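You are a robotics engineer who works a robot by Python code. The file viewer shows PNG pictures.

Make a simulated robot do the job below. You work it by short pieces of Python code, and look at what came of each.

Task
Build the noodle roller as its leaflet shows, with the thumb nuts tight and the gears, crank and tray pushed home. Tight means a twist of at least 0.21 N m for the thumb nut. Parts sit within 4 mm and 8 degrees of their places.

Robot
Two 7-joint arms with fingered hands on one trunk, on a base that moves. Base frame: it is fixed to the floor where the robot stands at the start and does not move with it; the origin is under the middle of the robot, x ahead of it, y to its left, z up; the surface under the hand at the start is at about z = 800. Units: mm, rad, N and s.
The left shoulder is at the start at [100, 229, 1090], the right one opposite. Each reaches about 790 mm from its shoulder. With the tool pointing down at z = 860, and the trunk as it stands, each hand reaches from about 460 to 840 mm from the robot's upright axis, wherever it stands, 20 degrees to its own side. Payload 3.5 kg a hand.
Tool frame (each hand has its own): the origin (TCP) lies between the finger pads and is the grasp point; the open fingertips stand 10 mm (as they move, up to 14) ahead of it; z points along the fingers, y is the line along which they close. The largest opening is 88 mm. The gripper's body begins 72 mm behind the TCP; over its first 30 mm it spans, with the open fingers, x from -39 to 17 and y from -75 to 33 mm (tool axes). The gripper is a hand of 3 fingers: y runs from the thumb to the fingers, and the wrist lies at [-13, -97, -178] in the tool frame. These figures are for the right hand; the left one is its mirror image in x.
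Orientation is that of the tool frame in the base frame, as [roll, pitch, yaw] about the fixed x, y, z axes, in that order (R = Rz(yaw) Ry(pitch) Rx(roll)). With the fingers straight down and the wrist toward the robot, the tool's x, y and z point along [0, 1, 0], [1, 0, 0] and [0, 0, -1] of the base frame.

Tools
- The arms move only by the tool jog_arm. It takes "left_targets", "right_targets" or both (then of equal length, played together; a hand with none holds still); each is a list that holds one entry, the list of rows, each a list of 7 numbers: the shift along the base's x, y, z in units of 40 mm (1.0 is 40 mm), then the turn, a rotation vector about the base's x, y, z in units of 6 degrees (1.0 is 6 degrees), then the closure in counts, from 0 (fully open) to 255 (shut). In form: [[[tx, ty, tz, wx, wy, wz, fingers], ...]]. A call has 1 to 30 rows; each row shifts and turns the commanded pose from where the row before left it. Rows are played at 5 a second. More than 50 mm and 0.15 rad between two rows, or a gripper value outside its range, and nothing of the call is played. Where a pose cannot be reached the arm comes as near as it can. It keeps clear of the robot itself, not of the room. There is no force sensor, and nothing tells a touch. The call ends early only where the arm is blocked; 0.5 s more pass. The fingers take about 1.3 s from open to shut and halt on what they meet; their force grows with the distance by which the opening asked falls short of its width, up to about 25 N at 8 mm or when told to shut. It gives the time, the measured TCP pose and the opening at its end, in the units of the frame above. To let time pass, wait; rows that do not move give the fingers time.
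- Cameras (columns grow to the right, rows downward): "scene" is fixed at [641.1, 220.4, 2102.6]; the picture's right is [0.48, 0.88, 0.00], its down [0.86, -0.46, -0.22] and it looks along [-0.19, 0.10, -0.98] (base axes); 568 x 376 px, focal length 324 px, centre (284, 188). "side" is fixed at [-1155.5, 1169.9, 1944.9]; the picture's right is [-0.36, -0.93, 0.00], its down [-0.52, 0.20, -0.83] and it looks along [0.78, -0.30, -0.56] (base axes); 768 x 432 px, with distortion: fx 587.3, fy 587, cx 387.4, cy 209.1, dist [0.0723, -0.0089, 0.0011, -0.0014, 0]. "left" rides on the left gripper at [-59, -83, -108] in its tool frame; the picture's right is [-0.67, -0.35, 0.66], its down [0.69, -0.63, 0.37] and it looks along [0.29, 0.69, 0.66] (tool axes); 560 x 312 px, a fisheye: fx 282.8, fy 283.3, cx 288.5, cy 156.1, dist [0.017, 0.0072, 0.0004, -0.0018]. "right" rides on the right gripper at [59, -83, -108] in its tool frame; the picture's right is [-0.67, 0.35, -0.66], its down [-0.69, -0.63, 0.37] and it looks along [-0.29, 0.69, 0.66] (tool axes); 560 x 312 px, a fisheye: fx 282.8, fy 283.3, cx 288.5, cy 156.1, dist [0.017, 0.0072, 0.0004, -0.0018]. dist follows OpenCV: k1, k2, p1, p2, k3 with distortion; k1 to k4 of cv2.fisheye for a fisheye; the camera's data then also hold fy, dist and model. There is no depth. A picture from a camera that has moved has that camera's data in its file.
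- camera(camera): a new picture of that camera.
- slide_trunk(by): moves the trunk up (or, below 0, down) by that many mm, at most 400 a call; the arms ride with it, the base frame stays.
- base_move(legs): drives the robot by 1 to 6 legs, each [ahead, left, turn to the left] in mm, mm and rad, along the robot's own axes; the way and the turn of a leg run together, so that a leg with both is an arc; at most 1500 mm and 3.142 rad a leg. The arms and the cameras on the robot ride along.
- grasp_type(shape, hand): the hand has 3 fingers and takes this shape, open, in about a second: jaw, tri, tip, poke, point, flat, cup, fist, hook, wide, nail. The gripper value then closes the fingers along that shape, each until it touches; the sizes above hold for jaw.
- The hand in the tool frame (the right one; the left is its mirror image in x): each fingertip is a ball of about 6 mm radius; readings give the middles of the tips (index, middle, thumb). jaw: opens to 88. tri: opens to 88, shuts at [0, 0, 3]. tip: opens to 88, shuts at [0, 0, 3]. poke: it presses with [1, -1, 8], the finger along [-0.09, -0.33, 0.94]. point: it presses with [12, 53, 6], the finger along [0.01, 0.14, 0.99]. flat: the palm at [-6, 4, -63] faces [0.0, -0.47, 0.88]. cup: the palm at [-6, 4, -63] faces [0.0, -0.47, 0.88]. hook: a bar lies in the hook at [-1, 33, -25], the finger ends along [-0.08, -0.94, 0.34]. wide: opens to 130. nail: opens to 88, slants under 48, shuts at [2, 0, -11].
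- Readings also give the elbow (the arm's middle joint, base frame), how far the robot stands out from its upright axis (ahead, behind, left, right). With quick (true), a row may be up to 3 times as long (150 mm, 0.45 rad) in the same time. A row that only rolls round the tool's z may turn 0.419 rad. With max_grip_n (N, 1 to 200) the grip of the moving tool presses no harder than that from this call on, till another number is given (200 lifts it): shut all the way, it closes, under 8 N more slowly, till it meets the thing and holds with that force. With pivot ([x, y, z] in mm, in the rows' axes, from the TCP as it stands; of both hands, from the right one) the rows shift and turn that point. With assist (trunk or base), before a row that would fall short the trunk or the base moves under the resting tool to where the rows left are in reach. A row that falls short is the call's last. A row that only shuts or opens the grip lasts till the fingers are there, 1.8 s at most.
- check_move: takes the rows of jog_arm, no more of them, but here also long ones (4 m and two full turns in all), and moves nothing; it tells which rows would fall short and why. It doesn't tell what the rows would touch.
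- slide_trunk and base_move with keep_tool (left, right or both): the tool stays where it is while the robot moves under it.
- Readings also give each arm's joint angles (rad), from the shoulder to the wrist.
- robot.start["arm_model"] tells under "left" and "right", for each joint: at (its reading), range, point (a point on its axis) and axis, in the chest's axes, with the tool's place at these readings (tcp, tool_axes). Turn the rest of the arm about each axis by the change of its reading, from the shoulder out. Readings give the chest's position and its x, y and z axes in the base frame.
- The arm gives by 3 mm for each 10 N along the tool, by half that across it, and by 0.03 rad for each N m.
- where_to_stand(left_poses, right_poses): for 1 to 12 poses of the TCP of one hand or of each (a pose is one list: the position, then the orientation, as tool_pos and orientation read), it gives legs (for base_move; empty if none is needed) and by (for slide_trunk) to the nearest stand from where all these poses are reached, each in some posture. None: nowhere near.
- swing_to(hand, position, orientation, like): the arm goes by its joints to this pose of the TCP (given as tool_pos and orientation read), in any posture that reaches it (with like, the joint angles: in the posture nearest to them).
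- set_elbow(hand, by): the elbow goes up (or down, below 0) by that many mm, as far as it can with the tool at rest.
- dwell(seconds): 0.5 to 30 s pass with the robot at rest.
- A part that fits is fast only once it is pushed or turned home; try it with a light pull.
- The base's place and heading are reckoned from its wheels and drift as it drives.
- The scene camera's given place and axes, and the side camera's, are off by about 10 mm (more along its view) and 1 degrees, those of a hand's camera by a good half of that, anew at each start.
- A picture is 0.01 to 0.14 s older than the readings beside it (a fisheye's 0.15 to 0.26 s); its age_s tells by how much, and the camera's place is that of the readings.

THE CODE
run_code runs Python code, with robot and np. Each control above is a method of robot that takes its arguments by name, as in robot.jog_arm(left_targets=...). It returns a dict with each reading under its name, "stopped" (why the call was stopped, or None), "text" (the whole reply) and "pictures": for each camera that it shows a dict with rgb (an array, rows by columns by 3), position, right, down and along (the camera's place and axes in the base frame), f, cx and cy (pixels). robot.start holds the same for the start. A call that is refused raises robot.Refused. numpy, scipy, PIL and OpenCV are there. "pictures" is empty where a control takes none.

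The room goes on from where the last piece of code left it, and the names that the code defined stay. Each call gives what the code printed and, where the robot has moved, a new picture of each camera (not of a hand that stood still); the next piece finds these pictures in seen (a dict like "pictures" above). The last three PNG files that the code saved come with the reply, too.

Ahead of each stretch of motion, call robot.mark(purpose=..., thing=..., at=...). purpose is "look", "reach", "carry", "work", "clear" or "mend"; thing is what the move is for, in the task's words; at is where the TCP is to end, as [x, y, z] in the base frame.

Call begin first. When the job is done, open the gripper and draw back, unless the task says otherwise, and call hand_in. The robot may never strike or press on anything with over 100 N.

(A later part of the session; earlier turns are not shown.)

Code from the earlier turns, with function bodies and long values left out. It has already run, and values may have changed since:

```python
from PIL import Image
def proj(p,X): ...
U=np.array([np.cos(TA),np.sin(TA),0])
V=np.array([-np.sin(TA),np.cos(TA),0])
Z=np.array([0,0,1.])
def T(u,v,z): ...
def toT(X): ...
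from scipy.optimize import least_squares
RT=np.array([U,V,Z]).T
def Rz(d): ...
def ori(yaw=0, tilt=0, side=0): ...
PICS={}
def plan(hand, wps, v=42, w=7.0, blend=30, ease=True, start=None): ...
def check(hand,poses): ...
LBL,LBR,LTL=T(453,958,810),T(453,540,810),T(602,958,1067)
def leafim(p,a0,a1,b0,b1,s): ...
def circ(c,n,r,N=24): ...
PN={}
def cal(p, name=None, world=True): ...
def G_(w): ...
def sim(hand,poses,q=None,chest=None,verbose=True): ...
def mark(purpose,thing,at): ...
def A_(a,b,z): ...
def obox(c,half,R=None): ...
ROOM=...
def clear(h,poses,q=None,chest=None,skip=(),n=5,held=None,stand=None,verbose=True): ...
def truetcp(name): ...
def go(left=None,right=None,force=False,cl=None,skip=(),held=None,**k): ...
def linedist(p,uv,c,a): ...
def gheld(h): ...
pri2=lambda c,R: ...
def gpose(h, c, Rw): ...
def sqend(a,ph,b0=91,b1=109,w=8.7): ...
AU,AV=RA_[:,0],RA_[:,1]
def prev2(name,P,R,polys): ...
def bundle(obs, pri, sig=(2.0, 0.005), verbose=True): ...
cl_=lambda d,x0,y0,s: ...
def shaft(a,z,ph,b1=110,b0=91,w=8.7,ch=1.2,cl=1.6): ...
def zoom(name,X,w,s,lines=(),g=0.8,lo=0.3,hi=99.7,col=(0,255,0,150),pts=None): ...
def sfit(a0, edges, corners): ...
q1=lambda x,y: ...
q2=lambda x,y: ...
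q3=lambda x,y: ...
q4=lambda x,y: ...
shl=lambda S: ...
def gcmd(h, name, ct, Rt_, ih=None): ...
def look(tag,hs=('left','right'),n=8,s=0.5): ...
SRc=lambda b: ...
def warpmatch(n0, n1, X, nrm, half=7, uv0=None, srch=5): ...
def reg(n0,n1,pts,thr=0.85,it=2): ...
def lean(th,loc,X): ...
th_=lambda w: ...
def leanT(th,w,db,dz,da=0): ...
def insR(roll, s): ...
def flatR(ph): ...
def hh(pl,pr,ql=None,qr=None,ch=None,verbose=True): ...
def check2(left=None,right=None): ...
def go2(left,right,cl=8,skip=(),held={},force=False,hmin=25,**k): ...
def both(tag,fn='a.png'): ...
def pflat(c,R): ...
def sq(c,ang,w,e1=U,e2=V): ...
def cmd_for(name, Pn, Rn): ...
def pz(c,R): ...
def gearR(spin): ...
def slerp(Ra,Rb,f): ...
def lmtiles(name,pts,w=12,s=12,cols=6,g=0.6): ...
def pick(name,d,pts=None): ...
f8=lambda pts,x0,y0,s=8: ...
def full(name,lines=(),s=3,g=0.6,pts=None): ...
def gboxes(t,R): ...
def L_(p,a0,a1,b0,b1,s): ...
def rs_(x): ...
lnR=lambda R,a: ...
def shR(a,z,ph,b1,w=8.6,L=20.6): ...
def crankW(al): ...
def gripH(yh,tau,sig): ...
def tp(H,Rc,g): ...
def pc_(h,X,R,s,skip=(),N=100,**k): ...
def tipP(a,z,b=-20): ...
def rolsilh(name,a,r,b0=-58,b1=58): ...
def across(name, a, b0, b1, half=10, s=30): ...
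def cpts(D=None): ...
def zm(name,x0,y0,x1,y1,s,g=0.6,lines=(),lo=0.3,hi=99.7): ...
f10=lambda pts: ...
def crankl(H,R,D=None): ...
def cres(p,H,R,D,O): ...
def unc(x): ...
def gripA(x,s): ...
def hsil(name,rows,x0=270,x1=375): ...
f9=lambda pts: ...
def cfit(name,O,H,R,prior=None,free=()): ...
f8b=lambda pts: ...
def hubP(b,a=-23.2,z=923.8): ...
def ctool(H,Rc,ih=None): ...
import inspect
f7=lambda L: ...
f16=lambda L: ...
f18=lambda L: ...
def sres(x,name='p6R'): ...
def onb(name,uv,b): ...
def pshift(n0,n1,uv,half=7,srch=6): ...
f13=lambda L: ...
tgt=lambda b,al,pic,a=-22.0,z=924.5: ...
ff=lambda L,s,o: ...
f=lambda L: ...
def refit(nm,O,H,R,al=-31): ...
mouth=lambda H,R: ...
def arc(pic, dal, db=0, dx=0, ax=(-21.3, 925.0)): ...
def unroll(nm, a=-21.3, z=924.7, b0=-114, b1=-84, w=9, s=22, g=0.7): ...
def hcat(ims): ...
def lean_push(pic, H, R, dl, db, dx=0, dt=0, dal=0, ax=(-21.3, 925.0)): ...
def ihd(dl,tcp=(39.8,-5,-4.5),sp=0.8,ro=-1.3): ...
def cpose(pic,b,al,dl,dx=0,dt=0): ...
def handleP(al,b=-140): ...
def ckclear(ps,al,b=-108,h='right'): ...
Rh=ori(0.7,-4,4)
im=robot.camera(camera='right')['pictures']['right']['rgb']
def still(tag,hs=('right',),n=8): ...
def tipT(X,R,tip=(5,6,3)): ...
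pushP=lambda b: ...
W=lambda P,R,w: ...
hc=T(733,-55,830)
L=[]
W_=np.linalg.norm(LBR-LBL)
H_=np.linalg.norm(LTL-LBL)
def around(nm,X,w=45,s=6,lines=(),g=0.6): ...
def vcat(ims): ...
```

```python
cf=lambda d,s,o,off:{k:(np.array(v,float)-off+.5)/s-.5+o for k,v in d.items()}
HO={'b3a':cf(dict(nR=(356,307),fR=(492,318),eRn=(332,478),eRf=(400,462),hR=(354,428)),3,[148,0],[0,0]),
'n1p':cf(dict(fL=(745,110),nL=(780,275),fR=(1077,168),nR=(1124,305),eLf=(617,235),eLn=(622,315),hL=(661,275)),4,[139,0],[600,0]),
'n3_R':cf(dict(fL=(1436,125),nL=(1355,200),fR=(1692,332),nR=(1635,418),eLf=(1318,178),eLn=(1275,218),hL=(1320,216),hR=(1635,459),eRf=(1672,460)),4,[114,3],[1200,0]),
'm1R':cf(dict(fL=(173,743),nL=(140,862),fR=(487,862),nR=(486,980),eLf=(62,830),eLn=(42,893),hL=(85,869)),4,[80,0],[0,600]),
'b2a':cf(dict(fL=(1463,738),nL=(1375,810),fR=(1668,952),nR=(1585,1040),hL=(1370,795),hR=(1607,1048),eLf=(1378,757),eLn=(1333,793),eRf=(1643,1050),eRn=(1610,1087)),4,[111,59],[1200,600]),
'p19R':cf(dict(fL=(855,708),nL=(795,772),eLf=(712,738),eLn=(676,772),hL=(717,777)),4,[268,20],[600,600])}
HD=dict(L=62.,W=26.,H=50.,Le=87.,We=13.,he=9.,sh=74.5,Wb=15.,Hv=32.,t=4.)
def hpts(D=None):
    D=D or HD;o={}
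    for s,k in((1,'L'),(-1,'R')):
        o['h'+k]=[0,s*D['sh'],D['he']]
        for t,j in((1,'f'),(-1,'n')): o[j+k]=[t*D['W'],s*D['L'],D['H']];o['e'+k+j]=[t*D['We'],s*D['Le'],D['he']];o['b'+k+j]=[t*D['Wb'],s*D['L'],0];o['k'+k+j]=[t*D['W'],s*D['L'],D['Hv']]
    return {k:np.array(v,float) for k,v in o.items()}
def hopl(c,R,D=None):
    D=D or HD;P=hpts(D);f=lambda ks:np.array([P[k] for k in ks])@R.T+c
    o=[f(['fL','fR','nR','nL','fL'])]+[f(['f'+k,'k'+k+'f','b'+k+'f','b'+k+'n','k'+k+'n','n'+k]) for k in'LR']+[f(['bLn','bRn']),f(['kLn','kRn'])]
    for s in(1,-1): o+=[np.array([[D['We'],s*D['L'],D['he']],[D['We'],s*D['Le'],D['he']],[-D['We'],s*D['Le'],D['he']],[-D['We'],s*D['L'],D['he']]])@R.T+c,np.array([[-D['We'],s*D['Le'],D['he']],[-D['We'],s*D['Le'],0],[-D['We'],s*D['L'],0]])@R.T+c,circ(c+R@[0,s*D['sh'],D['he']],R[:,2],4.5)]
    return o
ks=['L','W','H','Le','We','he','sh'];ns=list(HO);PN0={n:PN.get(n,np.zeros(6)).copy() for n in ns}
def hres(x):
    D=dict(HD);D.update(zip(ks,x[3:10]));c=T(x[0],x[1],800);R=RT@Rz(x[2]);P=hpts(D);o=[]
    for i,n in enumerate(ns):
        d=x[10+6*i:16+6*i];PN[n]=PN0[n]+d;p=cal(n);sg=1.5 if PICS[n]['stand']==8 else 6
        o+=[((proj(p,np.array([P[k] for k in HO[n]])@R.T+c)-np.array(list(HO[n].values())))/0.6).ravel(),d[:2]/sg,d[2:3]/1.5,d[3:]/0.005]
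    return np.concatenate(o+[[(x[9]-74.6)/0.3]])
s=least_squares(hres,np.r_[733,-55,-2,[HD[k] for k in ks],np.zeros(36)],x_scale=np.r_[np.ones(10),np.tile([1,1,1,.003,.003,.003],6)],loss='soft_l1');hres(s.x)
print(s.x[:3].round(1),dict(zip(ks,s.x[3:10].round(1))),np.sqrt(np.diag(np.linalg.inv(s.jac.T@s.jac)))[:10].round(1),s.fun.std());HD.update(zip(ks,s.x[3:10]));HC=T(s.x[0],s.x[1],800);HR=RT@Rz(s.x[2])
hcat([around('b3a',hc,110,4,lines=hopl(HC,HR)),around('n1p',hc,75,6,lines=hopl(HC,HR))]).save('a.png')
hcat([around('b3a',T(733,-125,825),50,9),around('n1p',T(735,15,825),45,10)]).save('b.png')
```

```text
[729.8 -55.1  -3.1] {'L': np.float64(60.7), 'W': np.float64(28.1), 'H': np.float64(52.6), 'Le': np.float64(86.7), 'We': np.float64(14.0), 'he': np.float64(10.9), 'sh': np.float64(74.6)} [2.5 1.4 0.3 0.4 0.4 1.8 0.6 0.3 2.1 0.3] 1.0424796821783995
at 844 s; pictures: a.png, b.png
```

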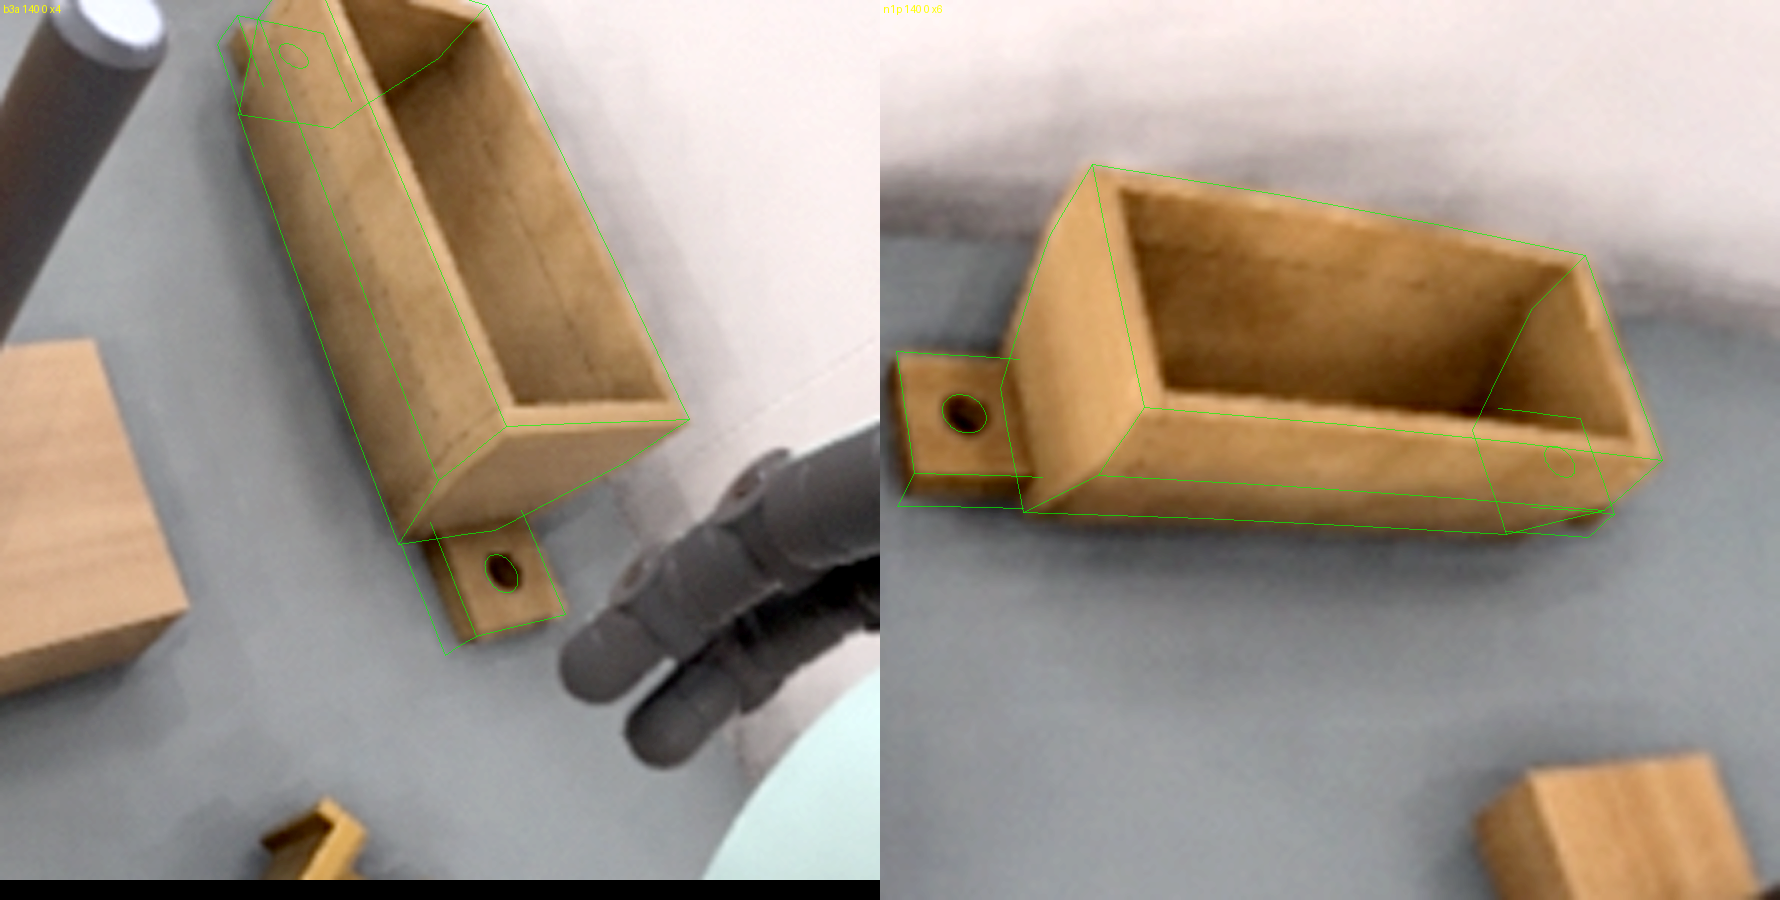

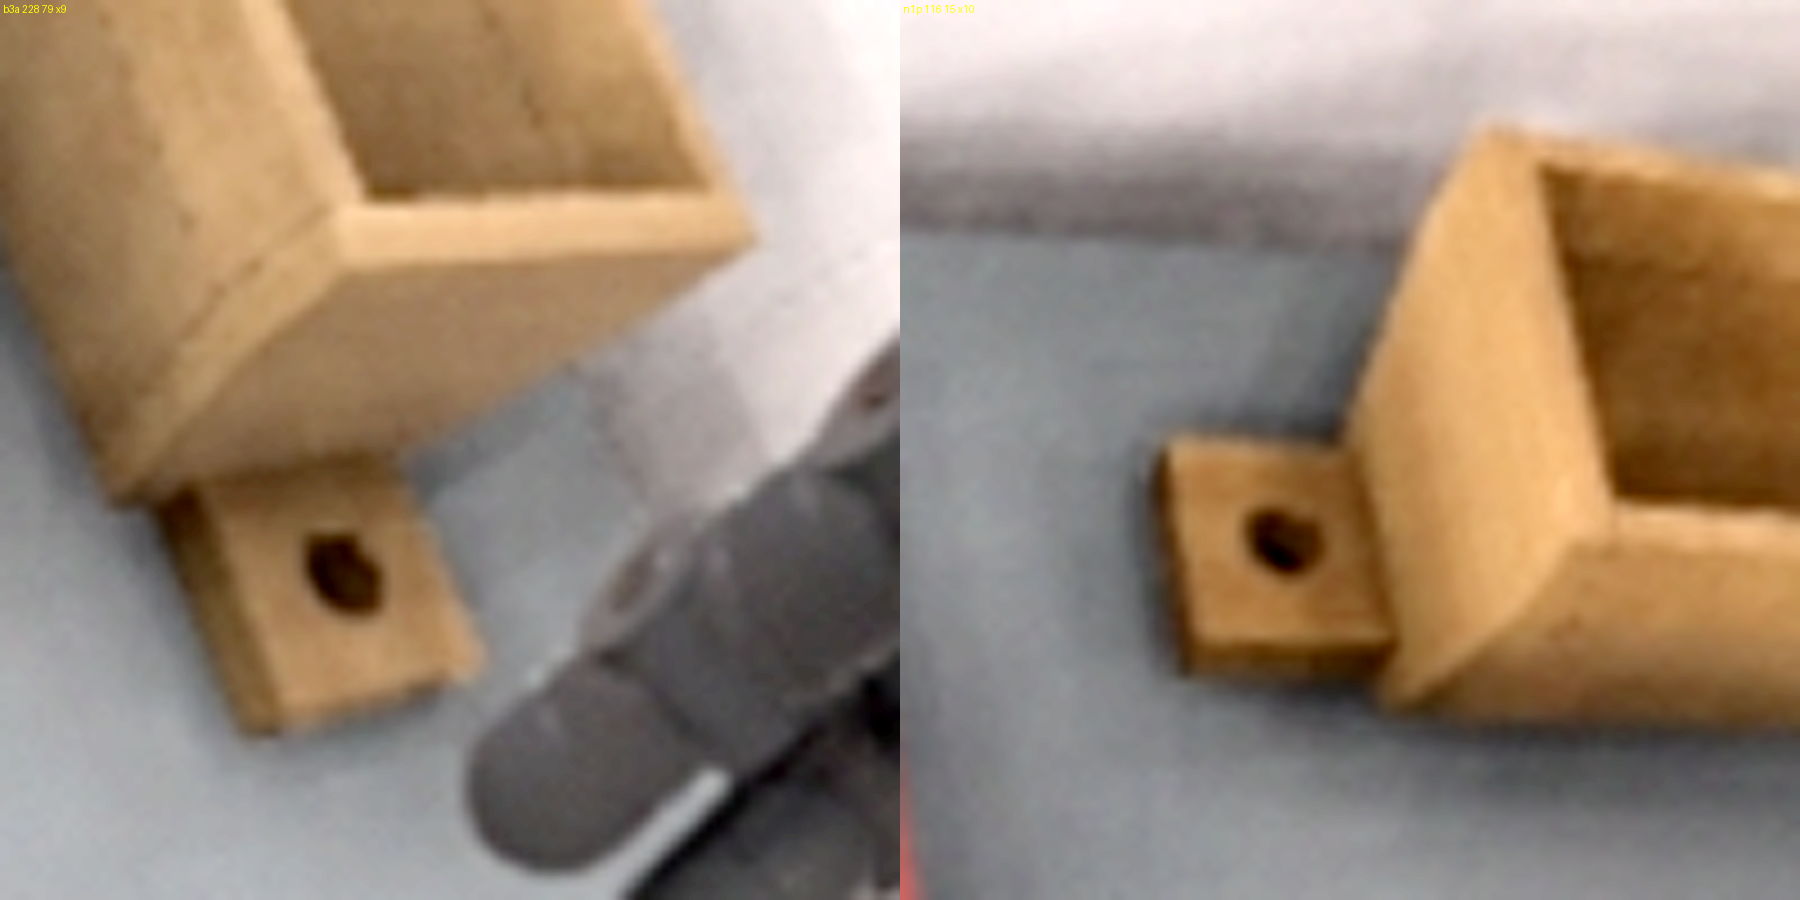

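```python
HD.update(H=50.,he=8.3,Hv=32.);HC=T(732.3,-55.2,800);HR=RT@Rz(-2.8)
ROOM['crankarm']=obox(A_(-21.4,-101,890),[7,5,42]);ROOM['crankh']=obox(A_(-21.4,-134,855.5),[12,28,12]);ROOM['crankhub']=obox(A_(-21.4,-98,924.6),[12,10,12]);ROOM['shaftRR']=obox(A_(22.5,-100,924.5),[6,12,6])
ROOM['hopper']=obox(HC+Z*25,[28,60.7,25],HR)
W=lambda P,R,w:(*cmd_for('p22R',P,R),G_(w))
Pt,Rt=truetcp('p22R')
for tl in(0,4,8,12):
    Rg=ori(-2.8,tl,0);Pg=HC+Z*44
    ps=plan('right',[W(Pt+Z*30,Rh,38),W(Pt+Z*90+AU*10,Rh,50),W(T(600,-40,975),slerp(Rh,Rg,0.6),78),W(Pg+Z*70-U*10,Rg,78),W(Pg,Rg,78)])
    print(tl,end=' ');sim('right',ps);clear('right',ps[3:],n=6);print(check('right',ps).split('\n')[0][:300])
```

```text
0 right NOT OK rows 12 min margin 0.21 j4 row 11 err 18.5 camgap 96 max dq 0.40 elbow zmin 1050 end elb [ 342.  -37. 1050.] q [ 1.57  0.51 -1.09  0.25  1.59 -0.96  0.35]
  clear: [('hopper', (5, 'thumb', 8)), ('wall', (22, 'fing', 8)), ('table', (32, 'fing', 8)), ('crankhub', (38, 'thumb', 0)), ('rackpin', (41, 'wrist', 8)), ('shaftRR', (41, 'thumb', 0))]
right hand would fall short: row 11, 12 (row 11: the arm is stretched; short by 15.0 mm and 0.0 rad; the last pose is in reach with the trunk moved by -100.0 mm; with assist the robot looks for a place from which the rows are in reach)
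4 right ok rows 12 min margin 0.16 j4 row 11 err 0.3 camgap 100 max dq 0.26 elbow zmin 1051 end elb [ 343.  -30. 1051.] q [ 1.57  0.48 -0.96  0.19  1.46 -0.88  0.29]
  clear: [('hopper', (6, 'thumb', 8)), ('wall', (24, 'fing', 8)), ('table', (29, 'thumb', 8)), ('crankhub', (38, 'thumb', 0)), ('shaftRR', (41, 'thumb', 0)), ('crankarm', (42, 'thumb', 0))]
every row is in reach
8 right ok rows 12 min margin 0.45 j4 row 0 err 0.0 camgap 100 max dq 0.23 elbow zmin 1035 end elb [ 330.  -82. 1035.] q [ 1.47  0.63 -1.01  0.56  1.3  -0.86  0.56]
  clear: [('hopper', (6, 'thumb', 8)), ('postpins', (25, 'fore', 8)), ('wall', (26, 'fing', 8)), ('table', (26, 'thumb', 8)), ('rackpin', (35, 'wrist', 8)), ('crankhub', (37, 'thumb', 0))]
every row is in reach
12 right ok rows 12 min margin 0.45 j4 row 0 err 0.0 camgap 100 max dq 0.21 elbow zmin 1028 end elb [ 322. -102. 1028.] q [ 1.42  0.69 -1.03  0.71  1.18 -0.8   0.7 ]
  clear: [('hopper', (6, 'thumb', 8)), ('postpins', (17, 'fore', 8)), ('table', (23, 'thumb', 8)), ('rackpin', (26, 'wrist', 8)), ('wall', (28, 'fing', 8)), ('crankhub', (37, 'thumb', 0))]
every row is in reach
at 847 s; pictures: scene, side
```

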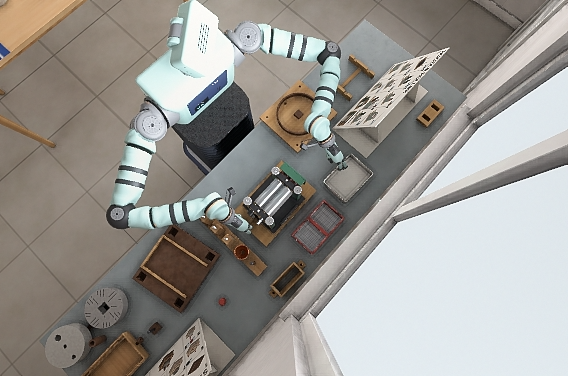

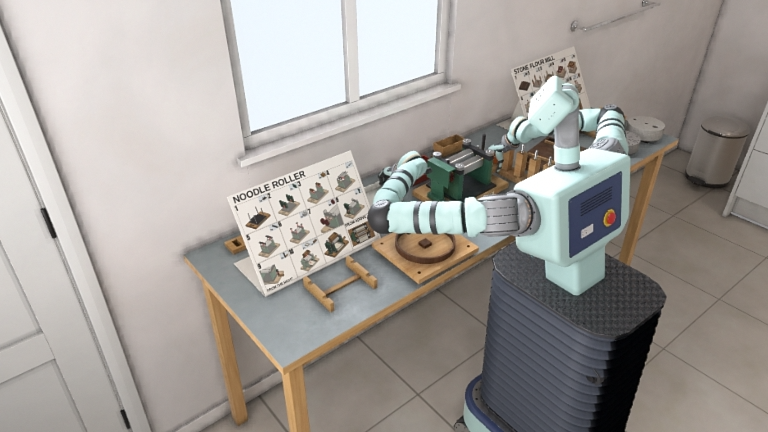

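```python
Rg=ori(-2.8,5,0);Pg=HC+Z*43+V*1
ps=[W(Pt,Rh,36)]+plan('right',[W(Pt+Z*30,Rh,38),W(Pt+Z*85+AU*6,Rh,46)],v=18,ease=False,start=W(Pt,Rh,36))
ps+=plan('right',[W(T(545,-25,985),slerp(Rh,Rg,0.4),66),W(T(650,-50,960),ori(-2,8,0),80),W(Pg+Z*45-U*3,ori(-2.8,8,0),80)],v=38,start=ps[-1],blend=40)
print(ckclear(ps,180,-106.5).T);clear('right',ps[4:],n=6)
mark('clear','crank',ps[4][0]);go(right=ps[:5],cl=3,skip=('crankh',))
mark('reach','hopper',W(Pg,Rg,80)[0]);go(right=ps[5:],cl=8);look('u1',('right',))
full('u1R',hopl(HC,HR)).save('a.png')
```

```text
[[ 20  24  26  26  27  28  29  44  65  88 115 126 127 123 114]
 [ 24  27  28  29  31  32  36  53  72  94 121 134 134 133 124]
 [  6   9  19  34  50  67  75  95 109 118 132 148 165 159 149]]
  clear: [('shaftRR', (16, 'fing', 0)), ('hopper', (25, 'thumb', 10)), ('crankhub', (27, 'thumb', 0)), ('wall', (28, 'fing', 10)), ('crankarm', (30, 'thumb', 0)), ('nutBR', (40, 'fing', 1))]
right ok rows 5 min margin 0.45 j4 row 2 err 0.1 camgap 100 max dq 0.06 elbow zmin 1073 end elb [ 206. -255. 1106.] q [ 1.34  1.39 -1.01  2.05  1.58 -1.4   1.45]
  clear: [('wood', (9, 'fing', 0)), ('shaftRR', (14, 'knuck', 1)), ('crankhub', (20, 'palm', 0)), ('nutFR', (22, 'cam', 0))]
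t 848.5 stopped None base [-142.6, 193.5, 0.274] chest [-104.9, 204.2, 1085.3]
right T [442.8 -42.1 922.2] err [-3.9 -3.4  0.9] rot err [ 0.28 -0.01  0.07] w 41.6 elb [ 161. -274. 1108.] q [ 1.33  1.42 -1.    2.07  1.59 -1.4   1.45]
right ok rows 10 min margin 0.48 j4 row 0 err 0.0 camgap 100 max dq 0.25 elbow zmin 1053 end elb [ 327.  -99. 1053.] q [ 1.51  0.71 -1.    0.69  1.32 -0.98  0.65]
  clear: [('shaftRR', (16, 'fing', 0)), ('hopper', (25, 'thumb', 9)), ('crankhub', (27, 'thumb', 0)), ('wall', (28, 'fing', 9))]
t 851.0 stopped None base [-142.6, 193.5, 0.274] chest [-102.0, 205.2, 1081.8]
right T [696.2 -86.8 886.6] err [-2.9 -1.7  1.2] rot err [0.03 0.11 0.34] w 80.6 elb [ 287. -137. 1055.] q [ 1.5   0.77 -1.01  0.8   1.33 -1.01  0.72]
right settled [730.5 -52.1 887.7] err [-1.9 -1.3  2.3] [-0.12  0.04  0.45]
at 852 s; pictures: scene, right, side, a.png
```

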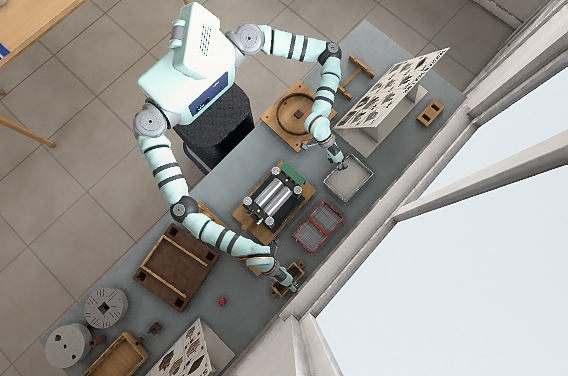

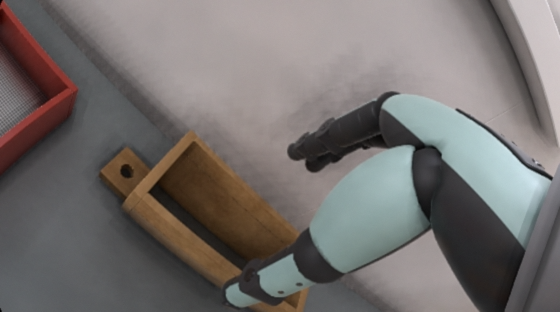

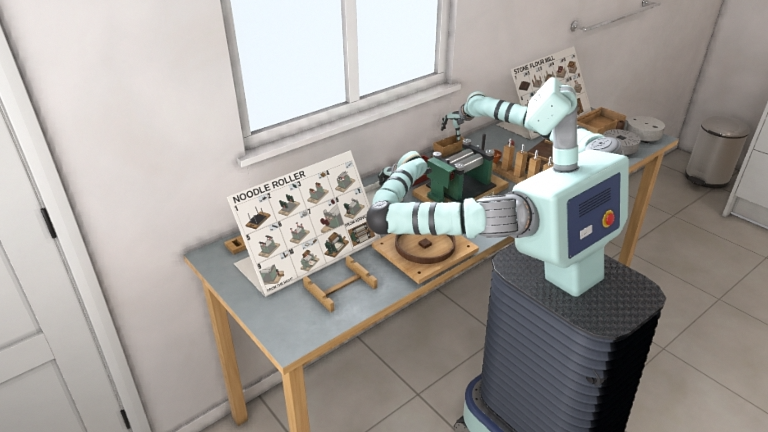

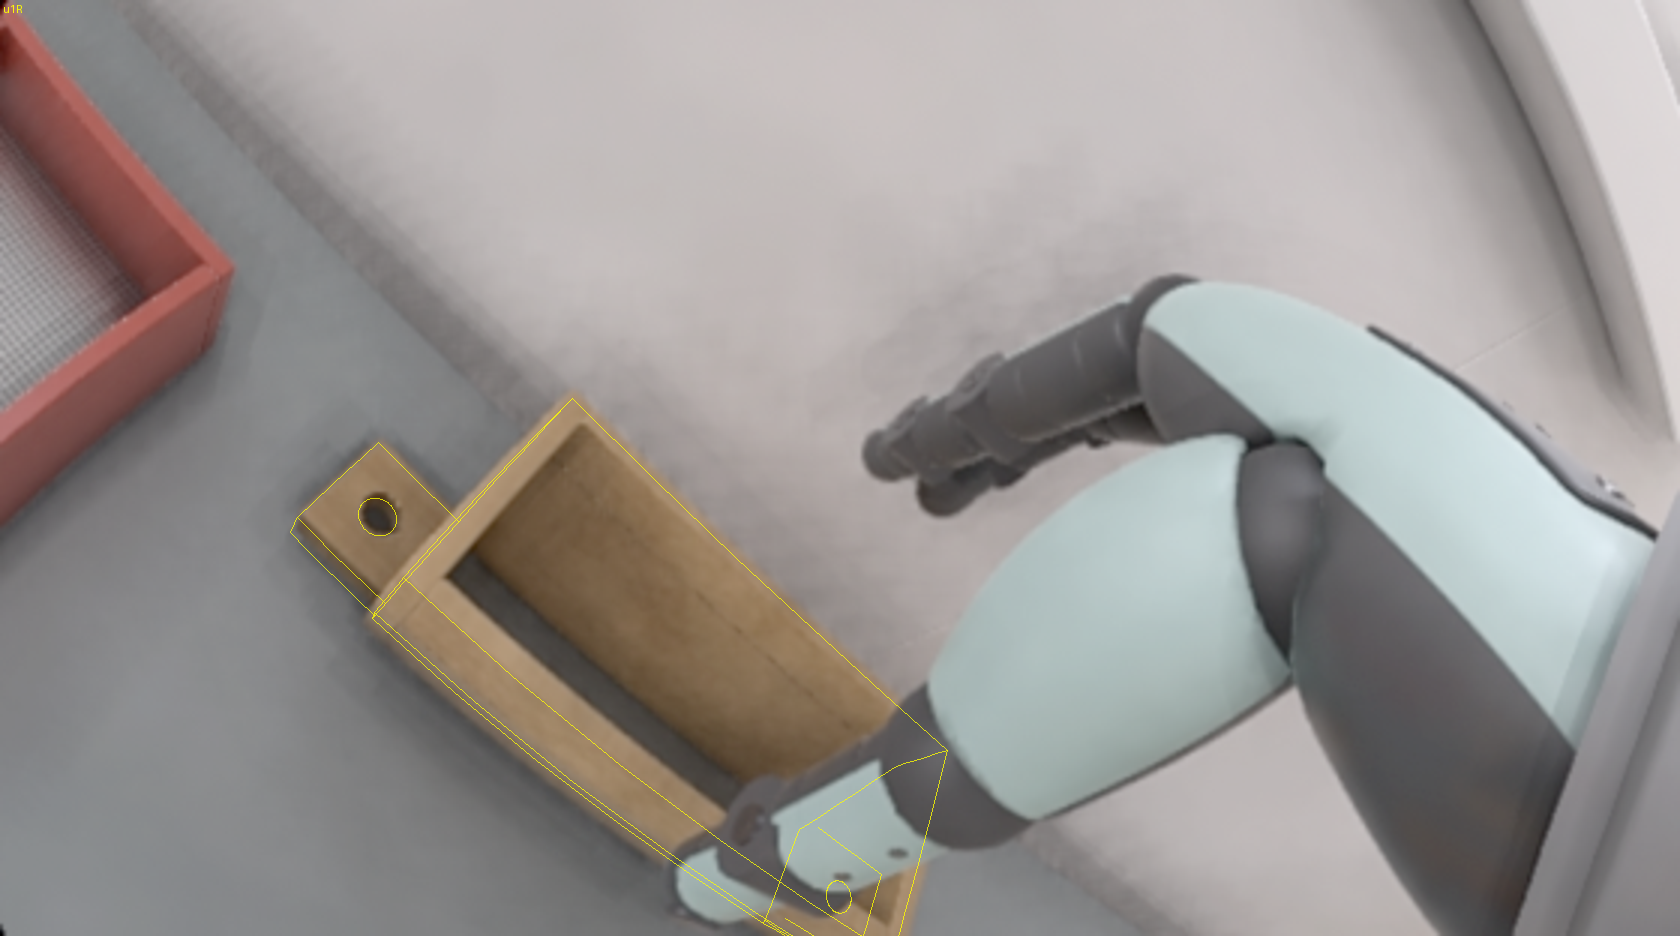

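```python
zm('u1R',90,120,320,312,7,g=0.55).save('a.png')
```

```text
at 852 s; pictures: a.png
```

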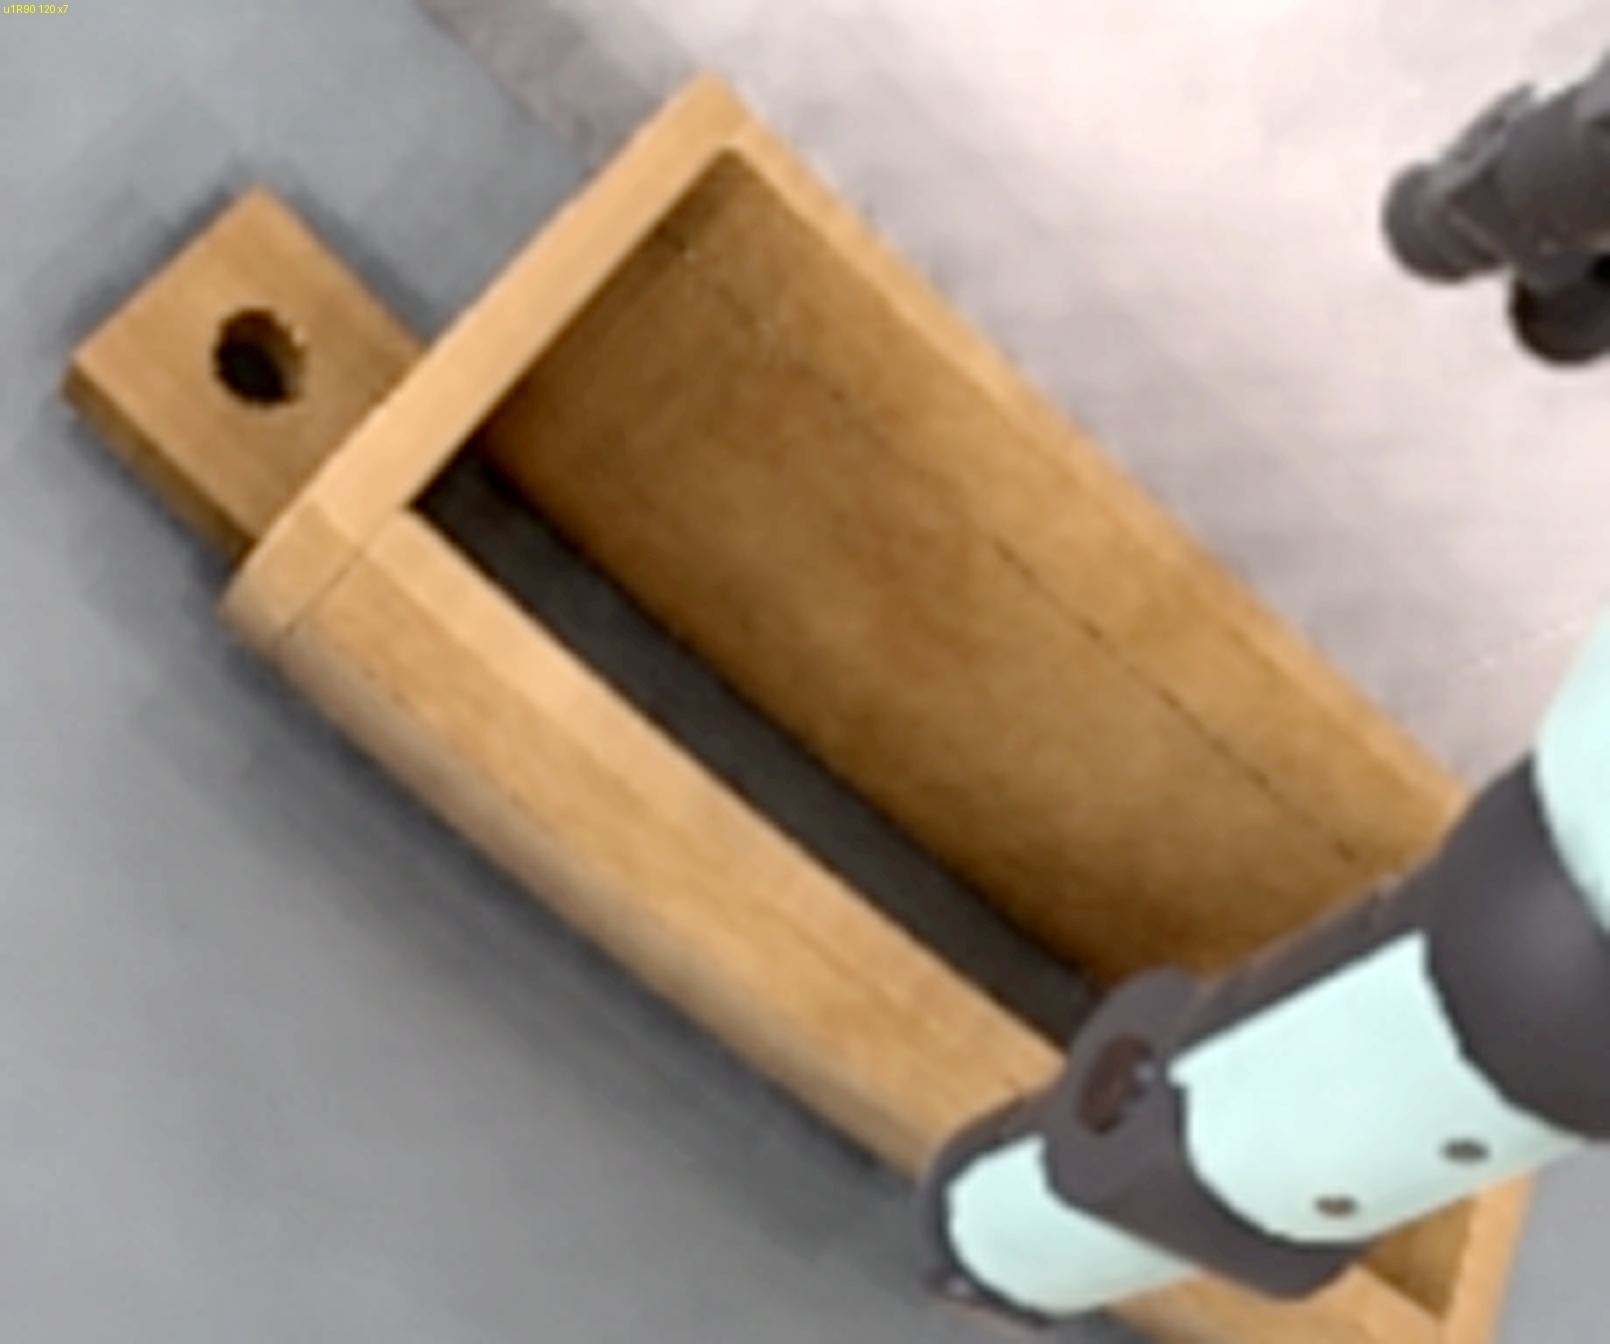

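```python
HD.update(t=5.,te=6.)
_h0=hpts
def hpts2(D=None):
    D=D or HD;o=_h0(D)
    for s,k in((1,'L'),(-1,'R')):
        for t,j in((1,'f'),(-1,'n')): o['i'+j+k]=np.array([t*(D['W']-D['t']),s*(D['L']-D['te']),D['H']]);o['z'+k+j]=np.array([t*D['We'],s*D['Le'],0])
    return o
def hores(p,c,R,D,O):
    P=hpts2(D);o=[]
    for k,v in O.items():
        if '-' in k:
            A,B=[R@P[j]+c for j in k.split('-')];d=(B-A)/np.linalg.norm(B-A);o+=list(np.abs(linedist(p,v,A,d))/(np.linalg.norm((A+B)/2-p['position'])/p['f'])/0.45)
        else: o+=list((proj(p,R@P[k]+c)[0]-v)/(0.35 if k[0]=='h' else 0.55))
    return np.array(o)
f=lambda L:ff(L,7,[90,120])
HO['u1R']={k:f(v) for k,v in {'fL':(709,68),'nL':(322,503),'ifL':(729,146),'inL':(408,507),'inR':(1443,1322),'eLf':(259,183),'eLn':(75,357),'zLn':(60,392),'hL':(259,358),'kLn':(222,603),
'fL-fR':[(860,225),(1100,455),(1300,640),(1460,785)],'inL-inR':[(600,672),(800,838),(1050,1045)],'fR-nR':[(1530,1195),(1497,1335)]}.items()}
def hfit_all(ns,ks=('L','W','H','Le','We','he','sh','t','te','Hv')):
    for n in ns: PN0.setdefault(n,PN.get(n,np.zeros(6)).copy())
    m=3+len(ks)
    def rs(x):
        D=dict(HD);D.update(zip(ks,x[3:m]));c=T(x[0],x[1],800);R=RT@Rz(x[2]);o=[]
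        for i,n in enumerate(ns):
            d=x[m+6*i:m+6+6*i];PN[n]=PN0[n]+d;sg=(1.0 if n[0]=='u' else 2) if PICS[n]['stand']==8 else 6
            o+=[hores(cal(n),c,R,D,HO[n]),d[:2]/sg,d[2:3]/1.2,d[3:]/0.004]
        return np.concatenate(o+[[(D['sh']-74.6)/0.2,(D['he']-8)/0.5]])
    s=least_squares(rs,np.r_[toT(HC)[:2],-2.8,[HD[k] for k in ks],np.zeros(6*len(ns))],x_scale=np.r_[np.ones(m),np.tile([1,1,1,.003,.003,.003],len(ns))],loss='soft_l1');rs(s.x)
    print(s.x[:3].round(1),{k:round(float(v),1) for k,v in zip(ks,s.x[3:m])},'rms',s.fun.std().round(2));HD.update(zip(ks,s.x[3:m]));return T(s.x[0],s.x[1],800),RT@Rz(s.x[2]),s.x[2]
HC,HR,hy=hfit_all(list(HO));print(hores(cal('u1R'),HC,HR,HD,HO['u1R']).round(1),PN['u1R'].round(3))
W=lambda P,R,w:(*cmd_for('u1R',P,R),G_(w))
Rg=ori(hy,5,0);Pg=HC+Z*(HD['H']-7)+HR[:,1]*1+HR[:,0]*0.3
ps=plan('right',[W(Pg+Z*20,Rg,78),W(Pg,Rg,72)],v=13,blend=8)
go(right=ps,cl=2);look('u2',('right',))
zm('u2R',60,40,340,312,5,g=0.55,lines=hopl(HC,HR)).save('a.png')
```

```text
[732.3 -55.5  -2.9] {'L': 61.4, 'W': 28.2, 'H': 50.1, 'Le': 87.2, 'We': 13.9, 'he': 8.2, 'sh': 75.0, 't': 4.7, 'te': 5.5, 'Hv': 25.0} rms 1.2
[ 1.3  1.9 -1.6 -2.5  0.5  0.4  0.6 -0.9  1.1  0.   0.3  0.4 -0.9 -0.1 -1.4  0.3  0.1  0.1  1.   0.7  0.9  0.5  0.1  0.1  0.8  1.7  0.8  0.8  1.9] [-0.042 -0.09  -0.949 -0.001 -0.002  0.001]
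right ok rows 5 min margin 0.47 j4 row 4 err 0.0 camgap 100 max dq 0.10 elbow zmin 1038 end elb [ 336.  -74. 1038.] q [ 1.5   0.62 -1.01  0.51  1.37 -0.92  0.54]
  clear: [('hopper', (4, 'thumb', 4)), ('wall', (25, 'fing', 2)), ('postpins', (28, 'fore', 4)), ('table', (29, 'thumb', 4))]
t 853.0 stopped None base [-142.6, 193.5, 0.274] chest [-104.4, 203.7, 1085.2]
right T [700.3 -90.4 844.4] err [-1.3 -2.8  2.3] rot err [ 0.    0.19 -0.05] w 76.6 elb [ 299.  -95. 1044.] q [ 1.5   0.63 -1.    0.52  1.37 -0.92  0.54]
right settled [735.9 -56.4 844. ] err [ 1.  -3.3  2. ] [-0.12  0.19  0.11]
at 853 s; pictures: scene, right, side, a.png
```

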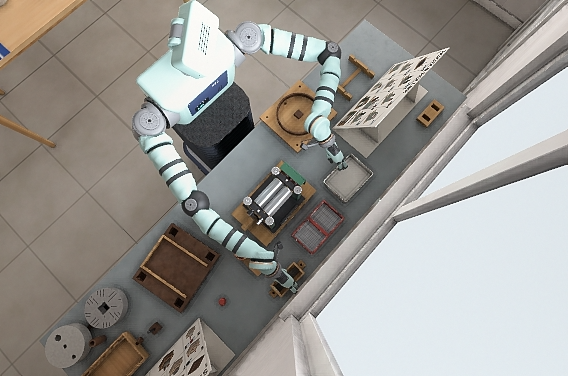

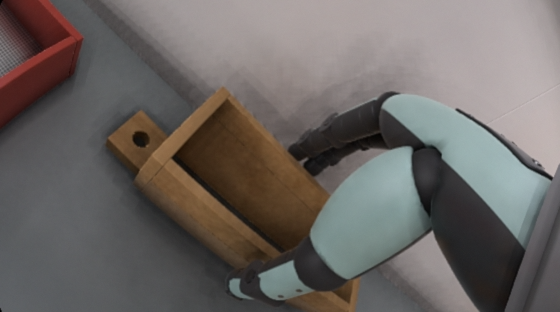

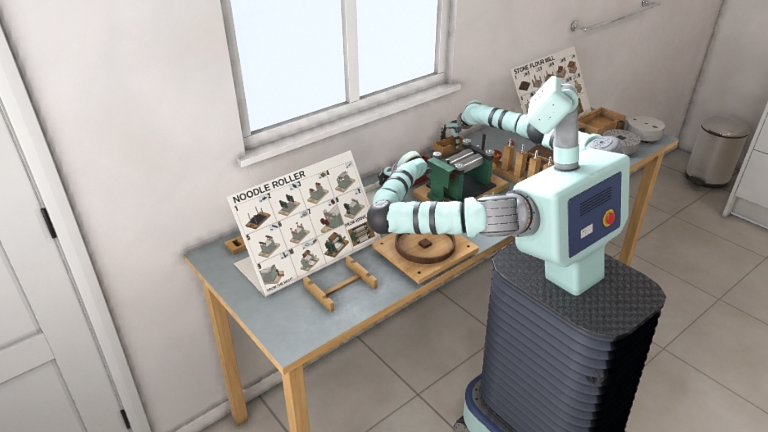

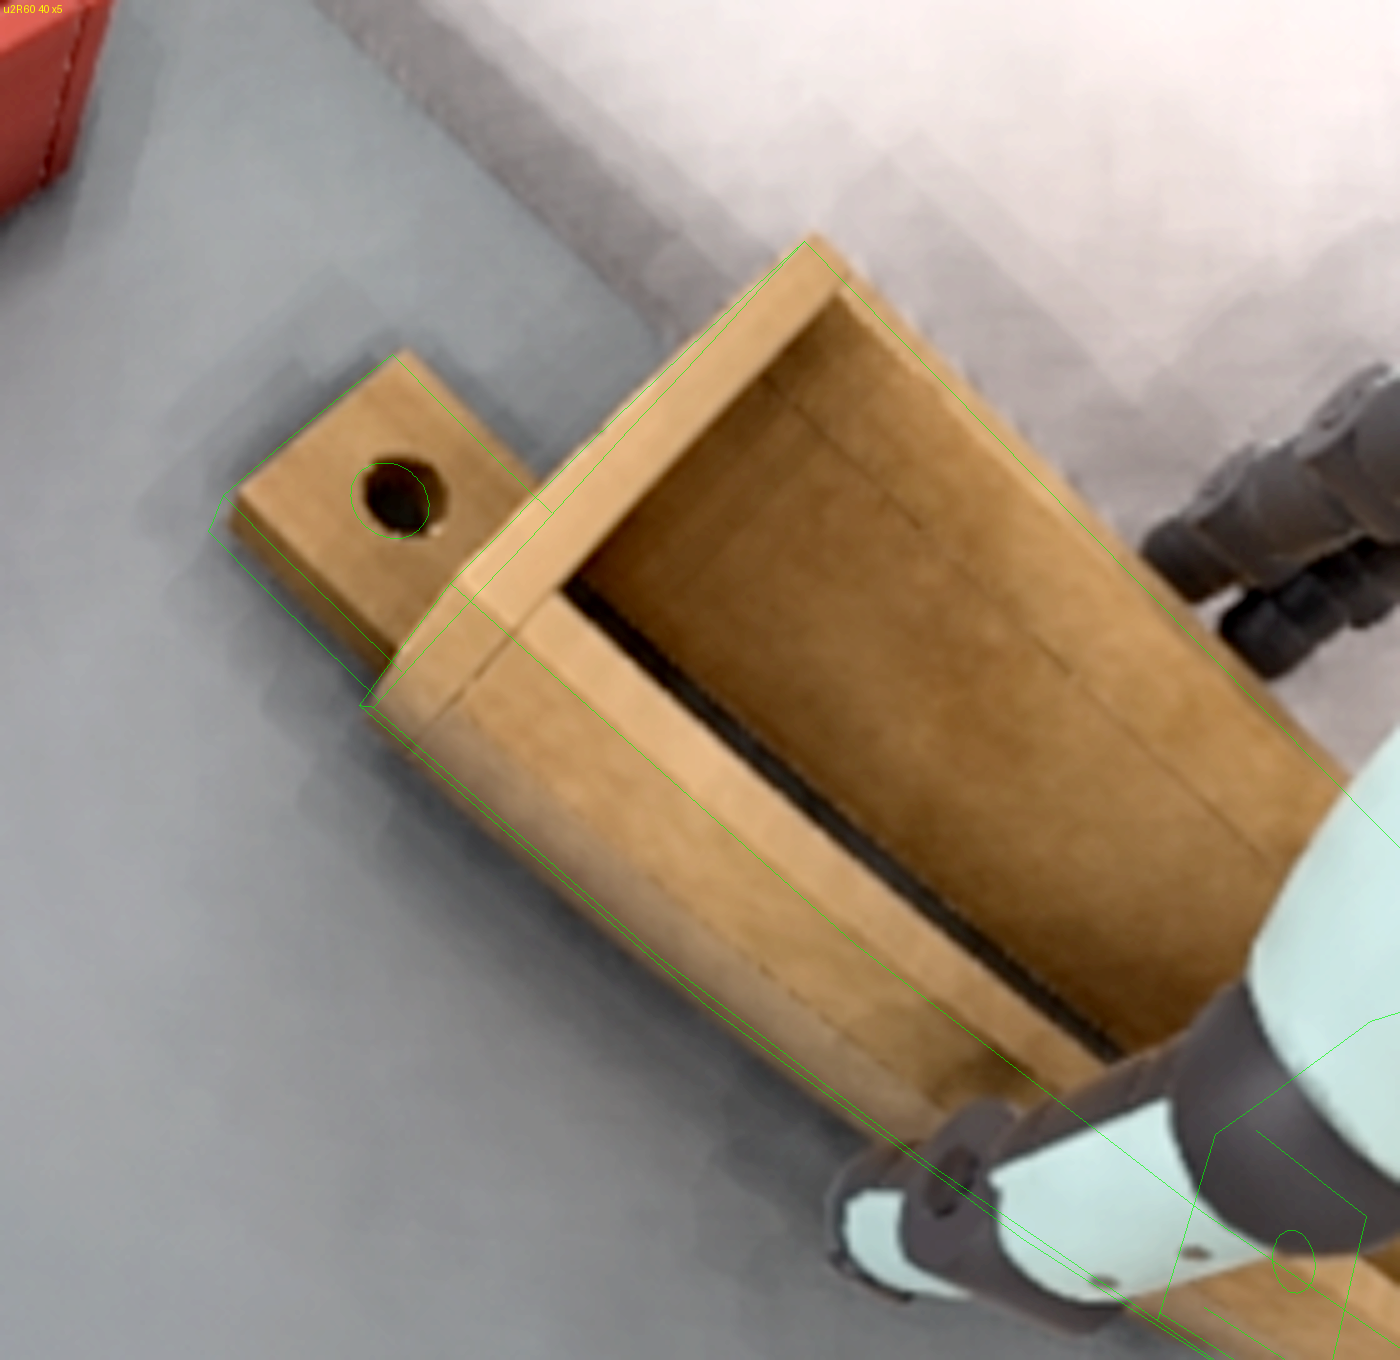

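```python
zm('u2R',100,80,260,240,9,g=0.55).save('a.png');zm('u2R',210,150,370,312,9,g=0.55).save('b.png')
```

```text
at 853 s; pictures: a.png, b.png
```

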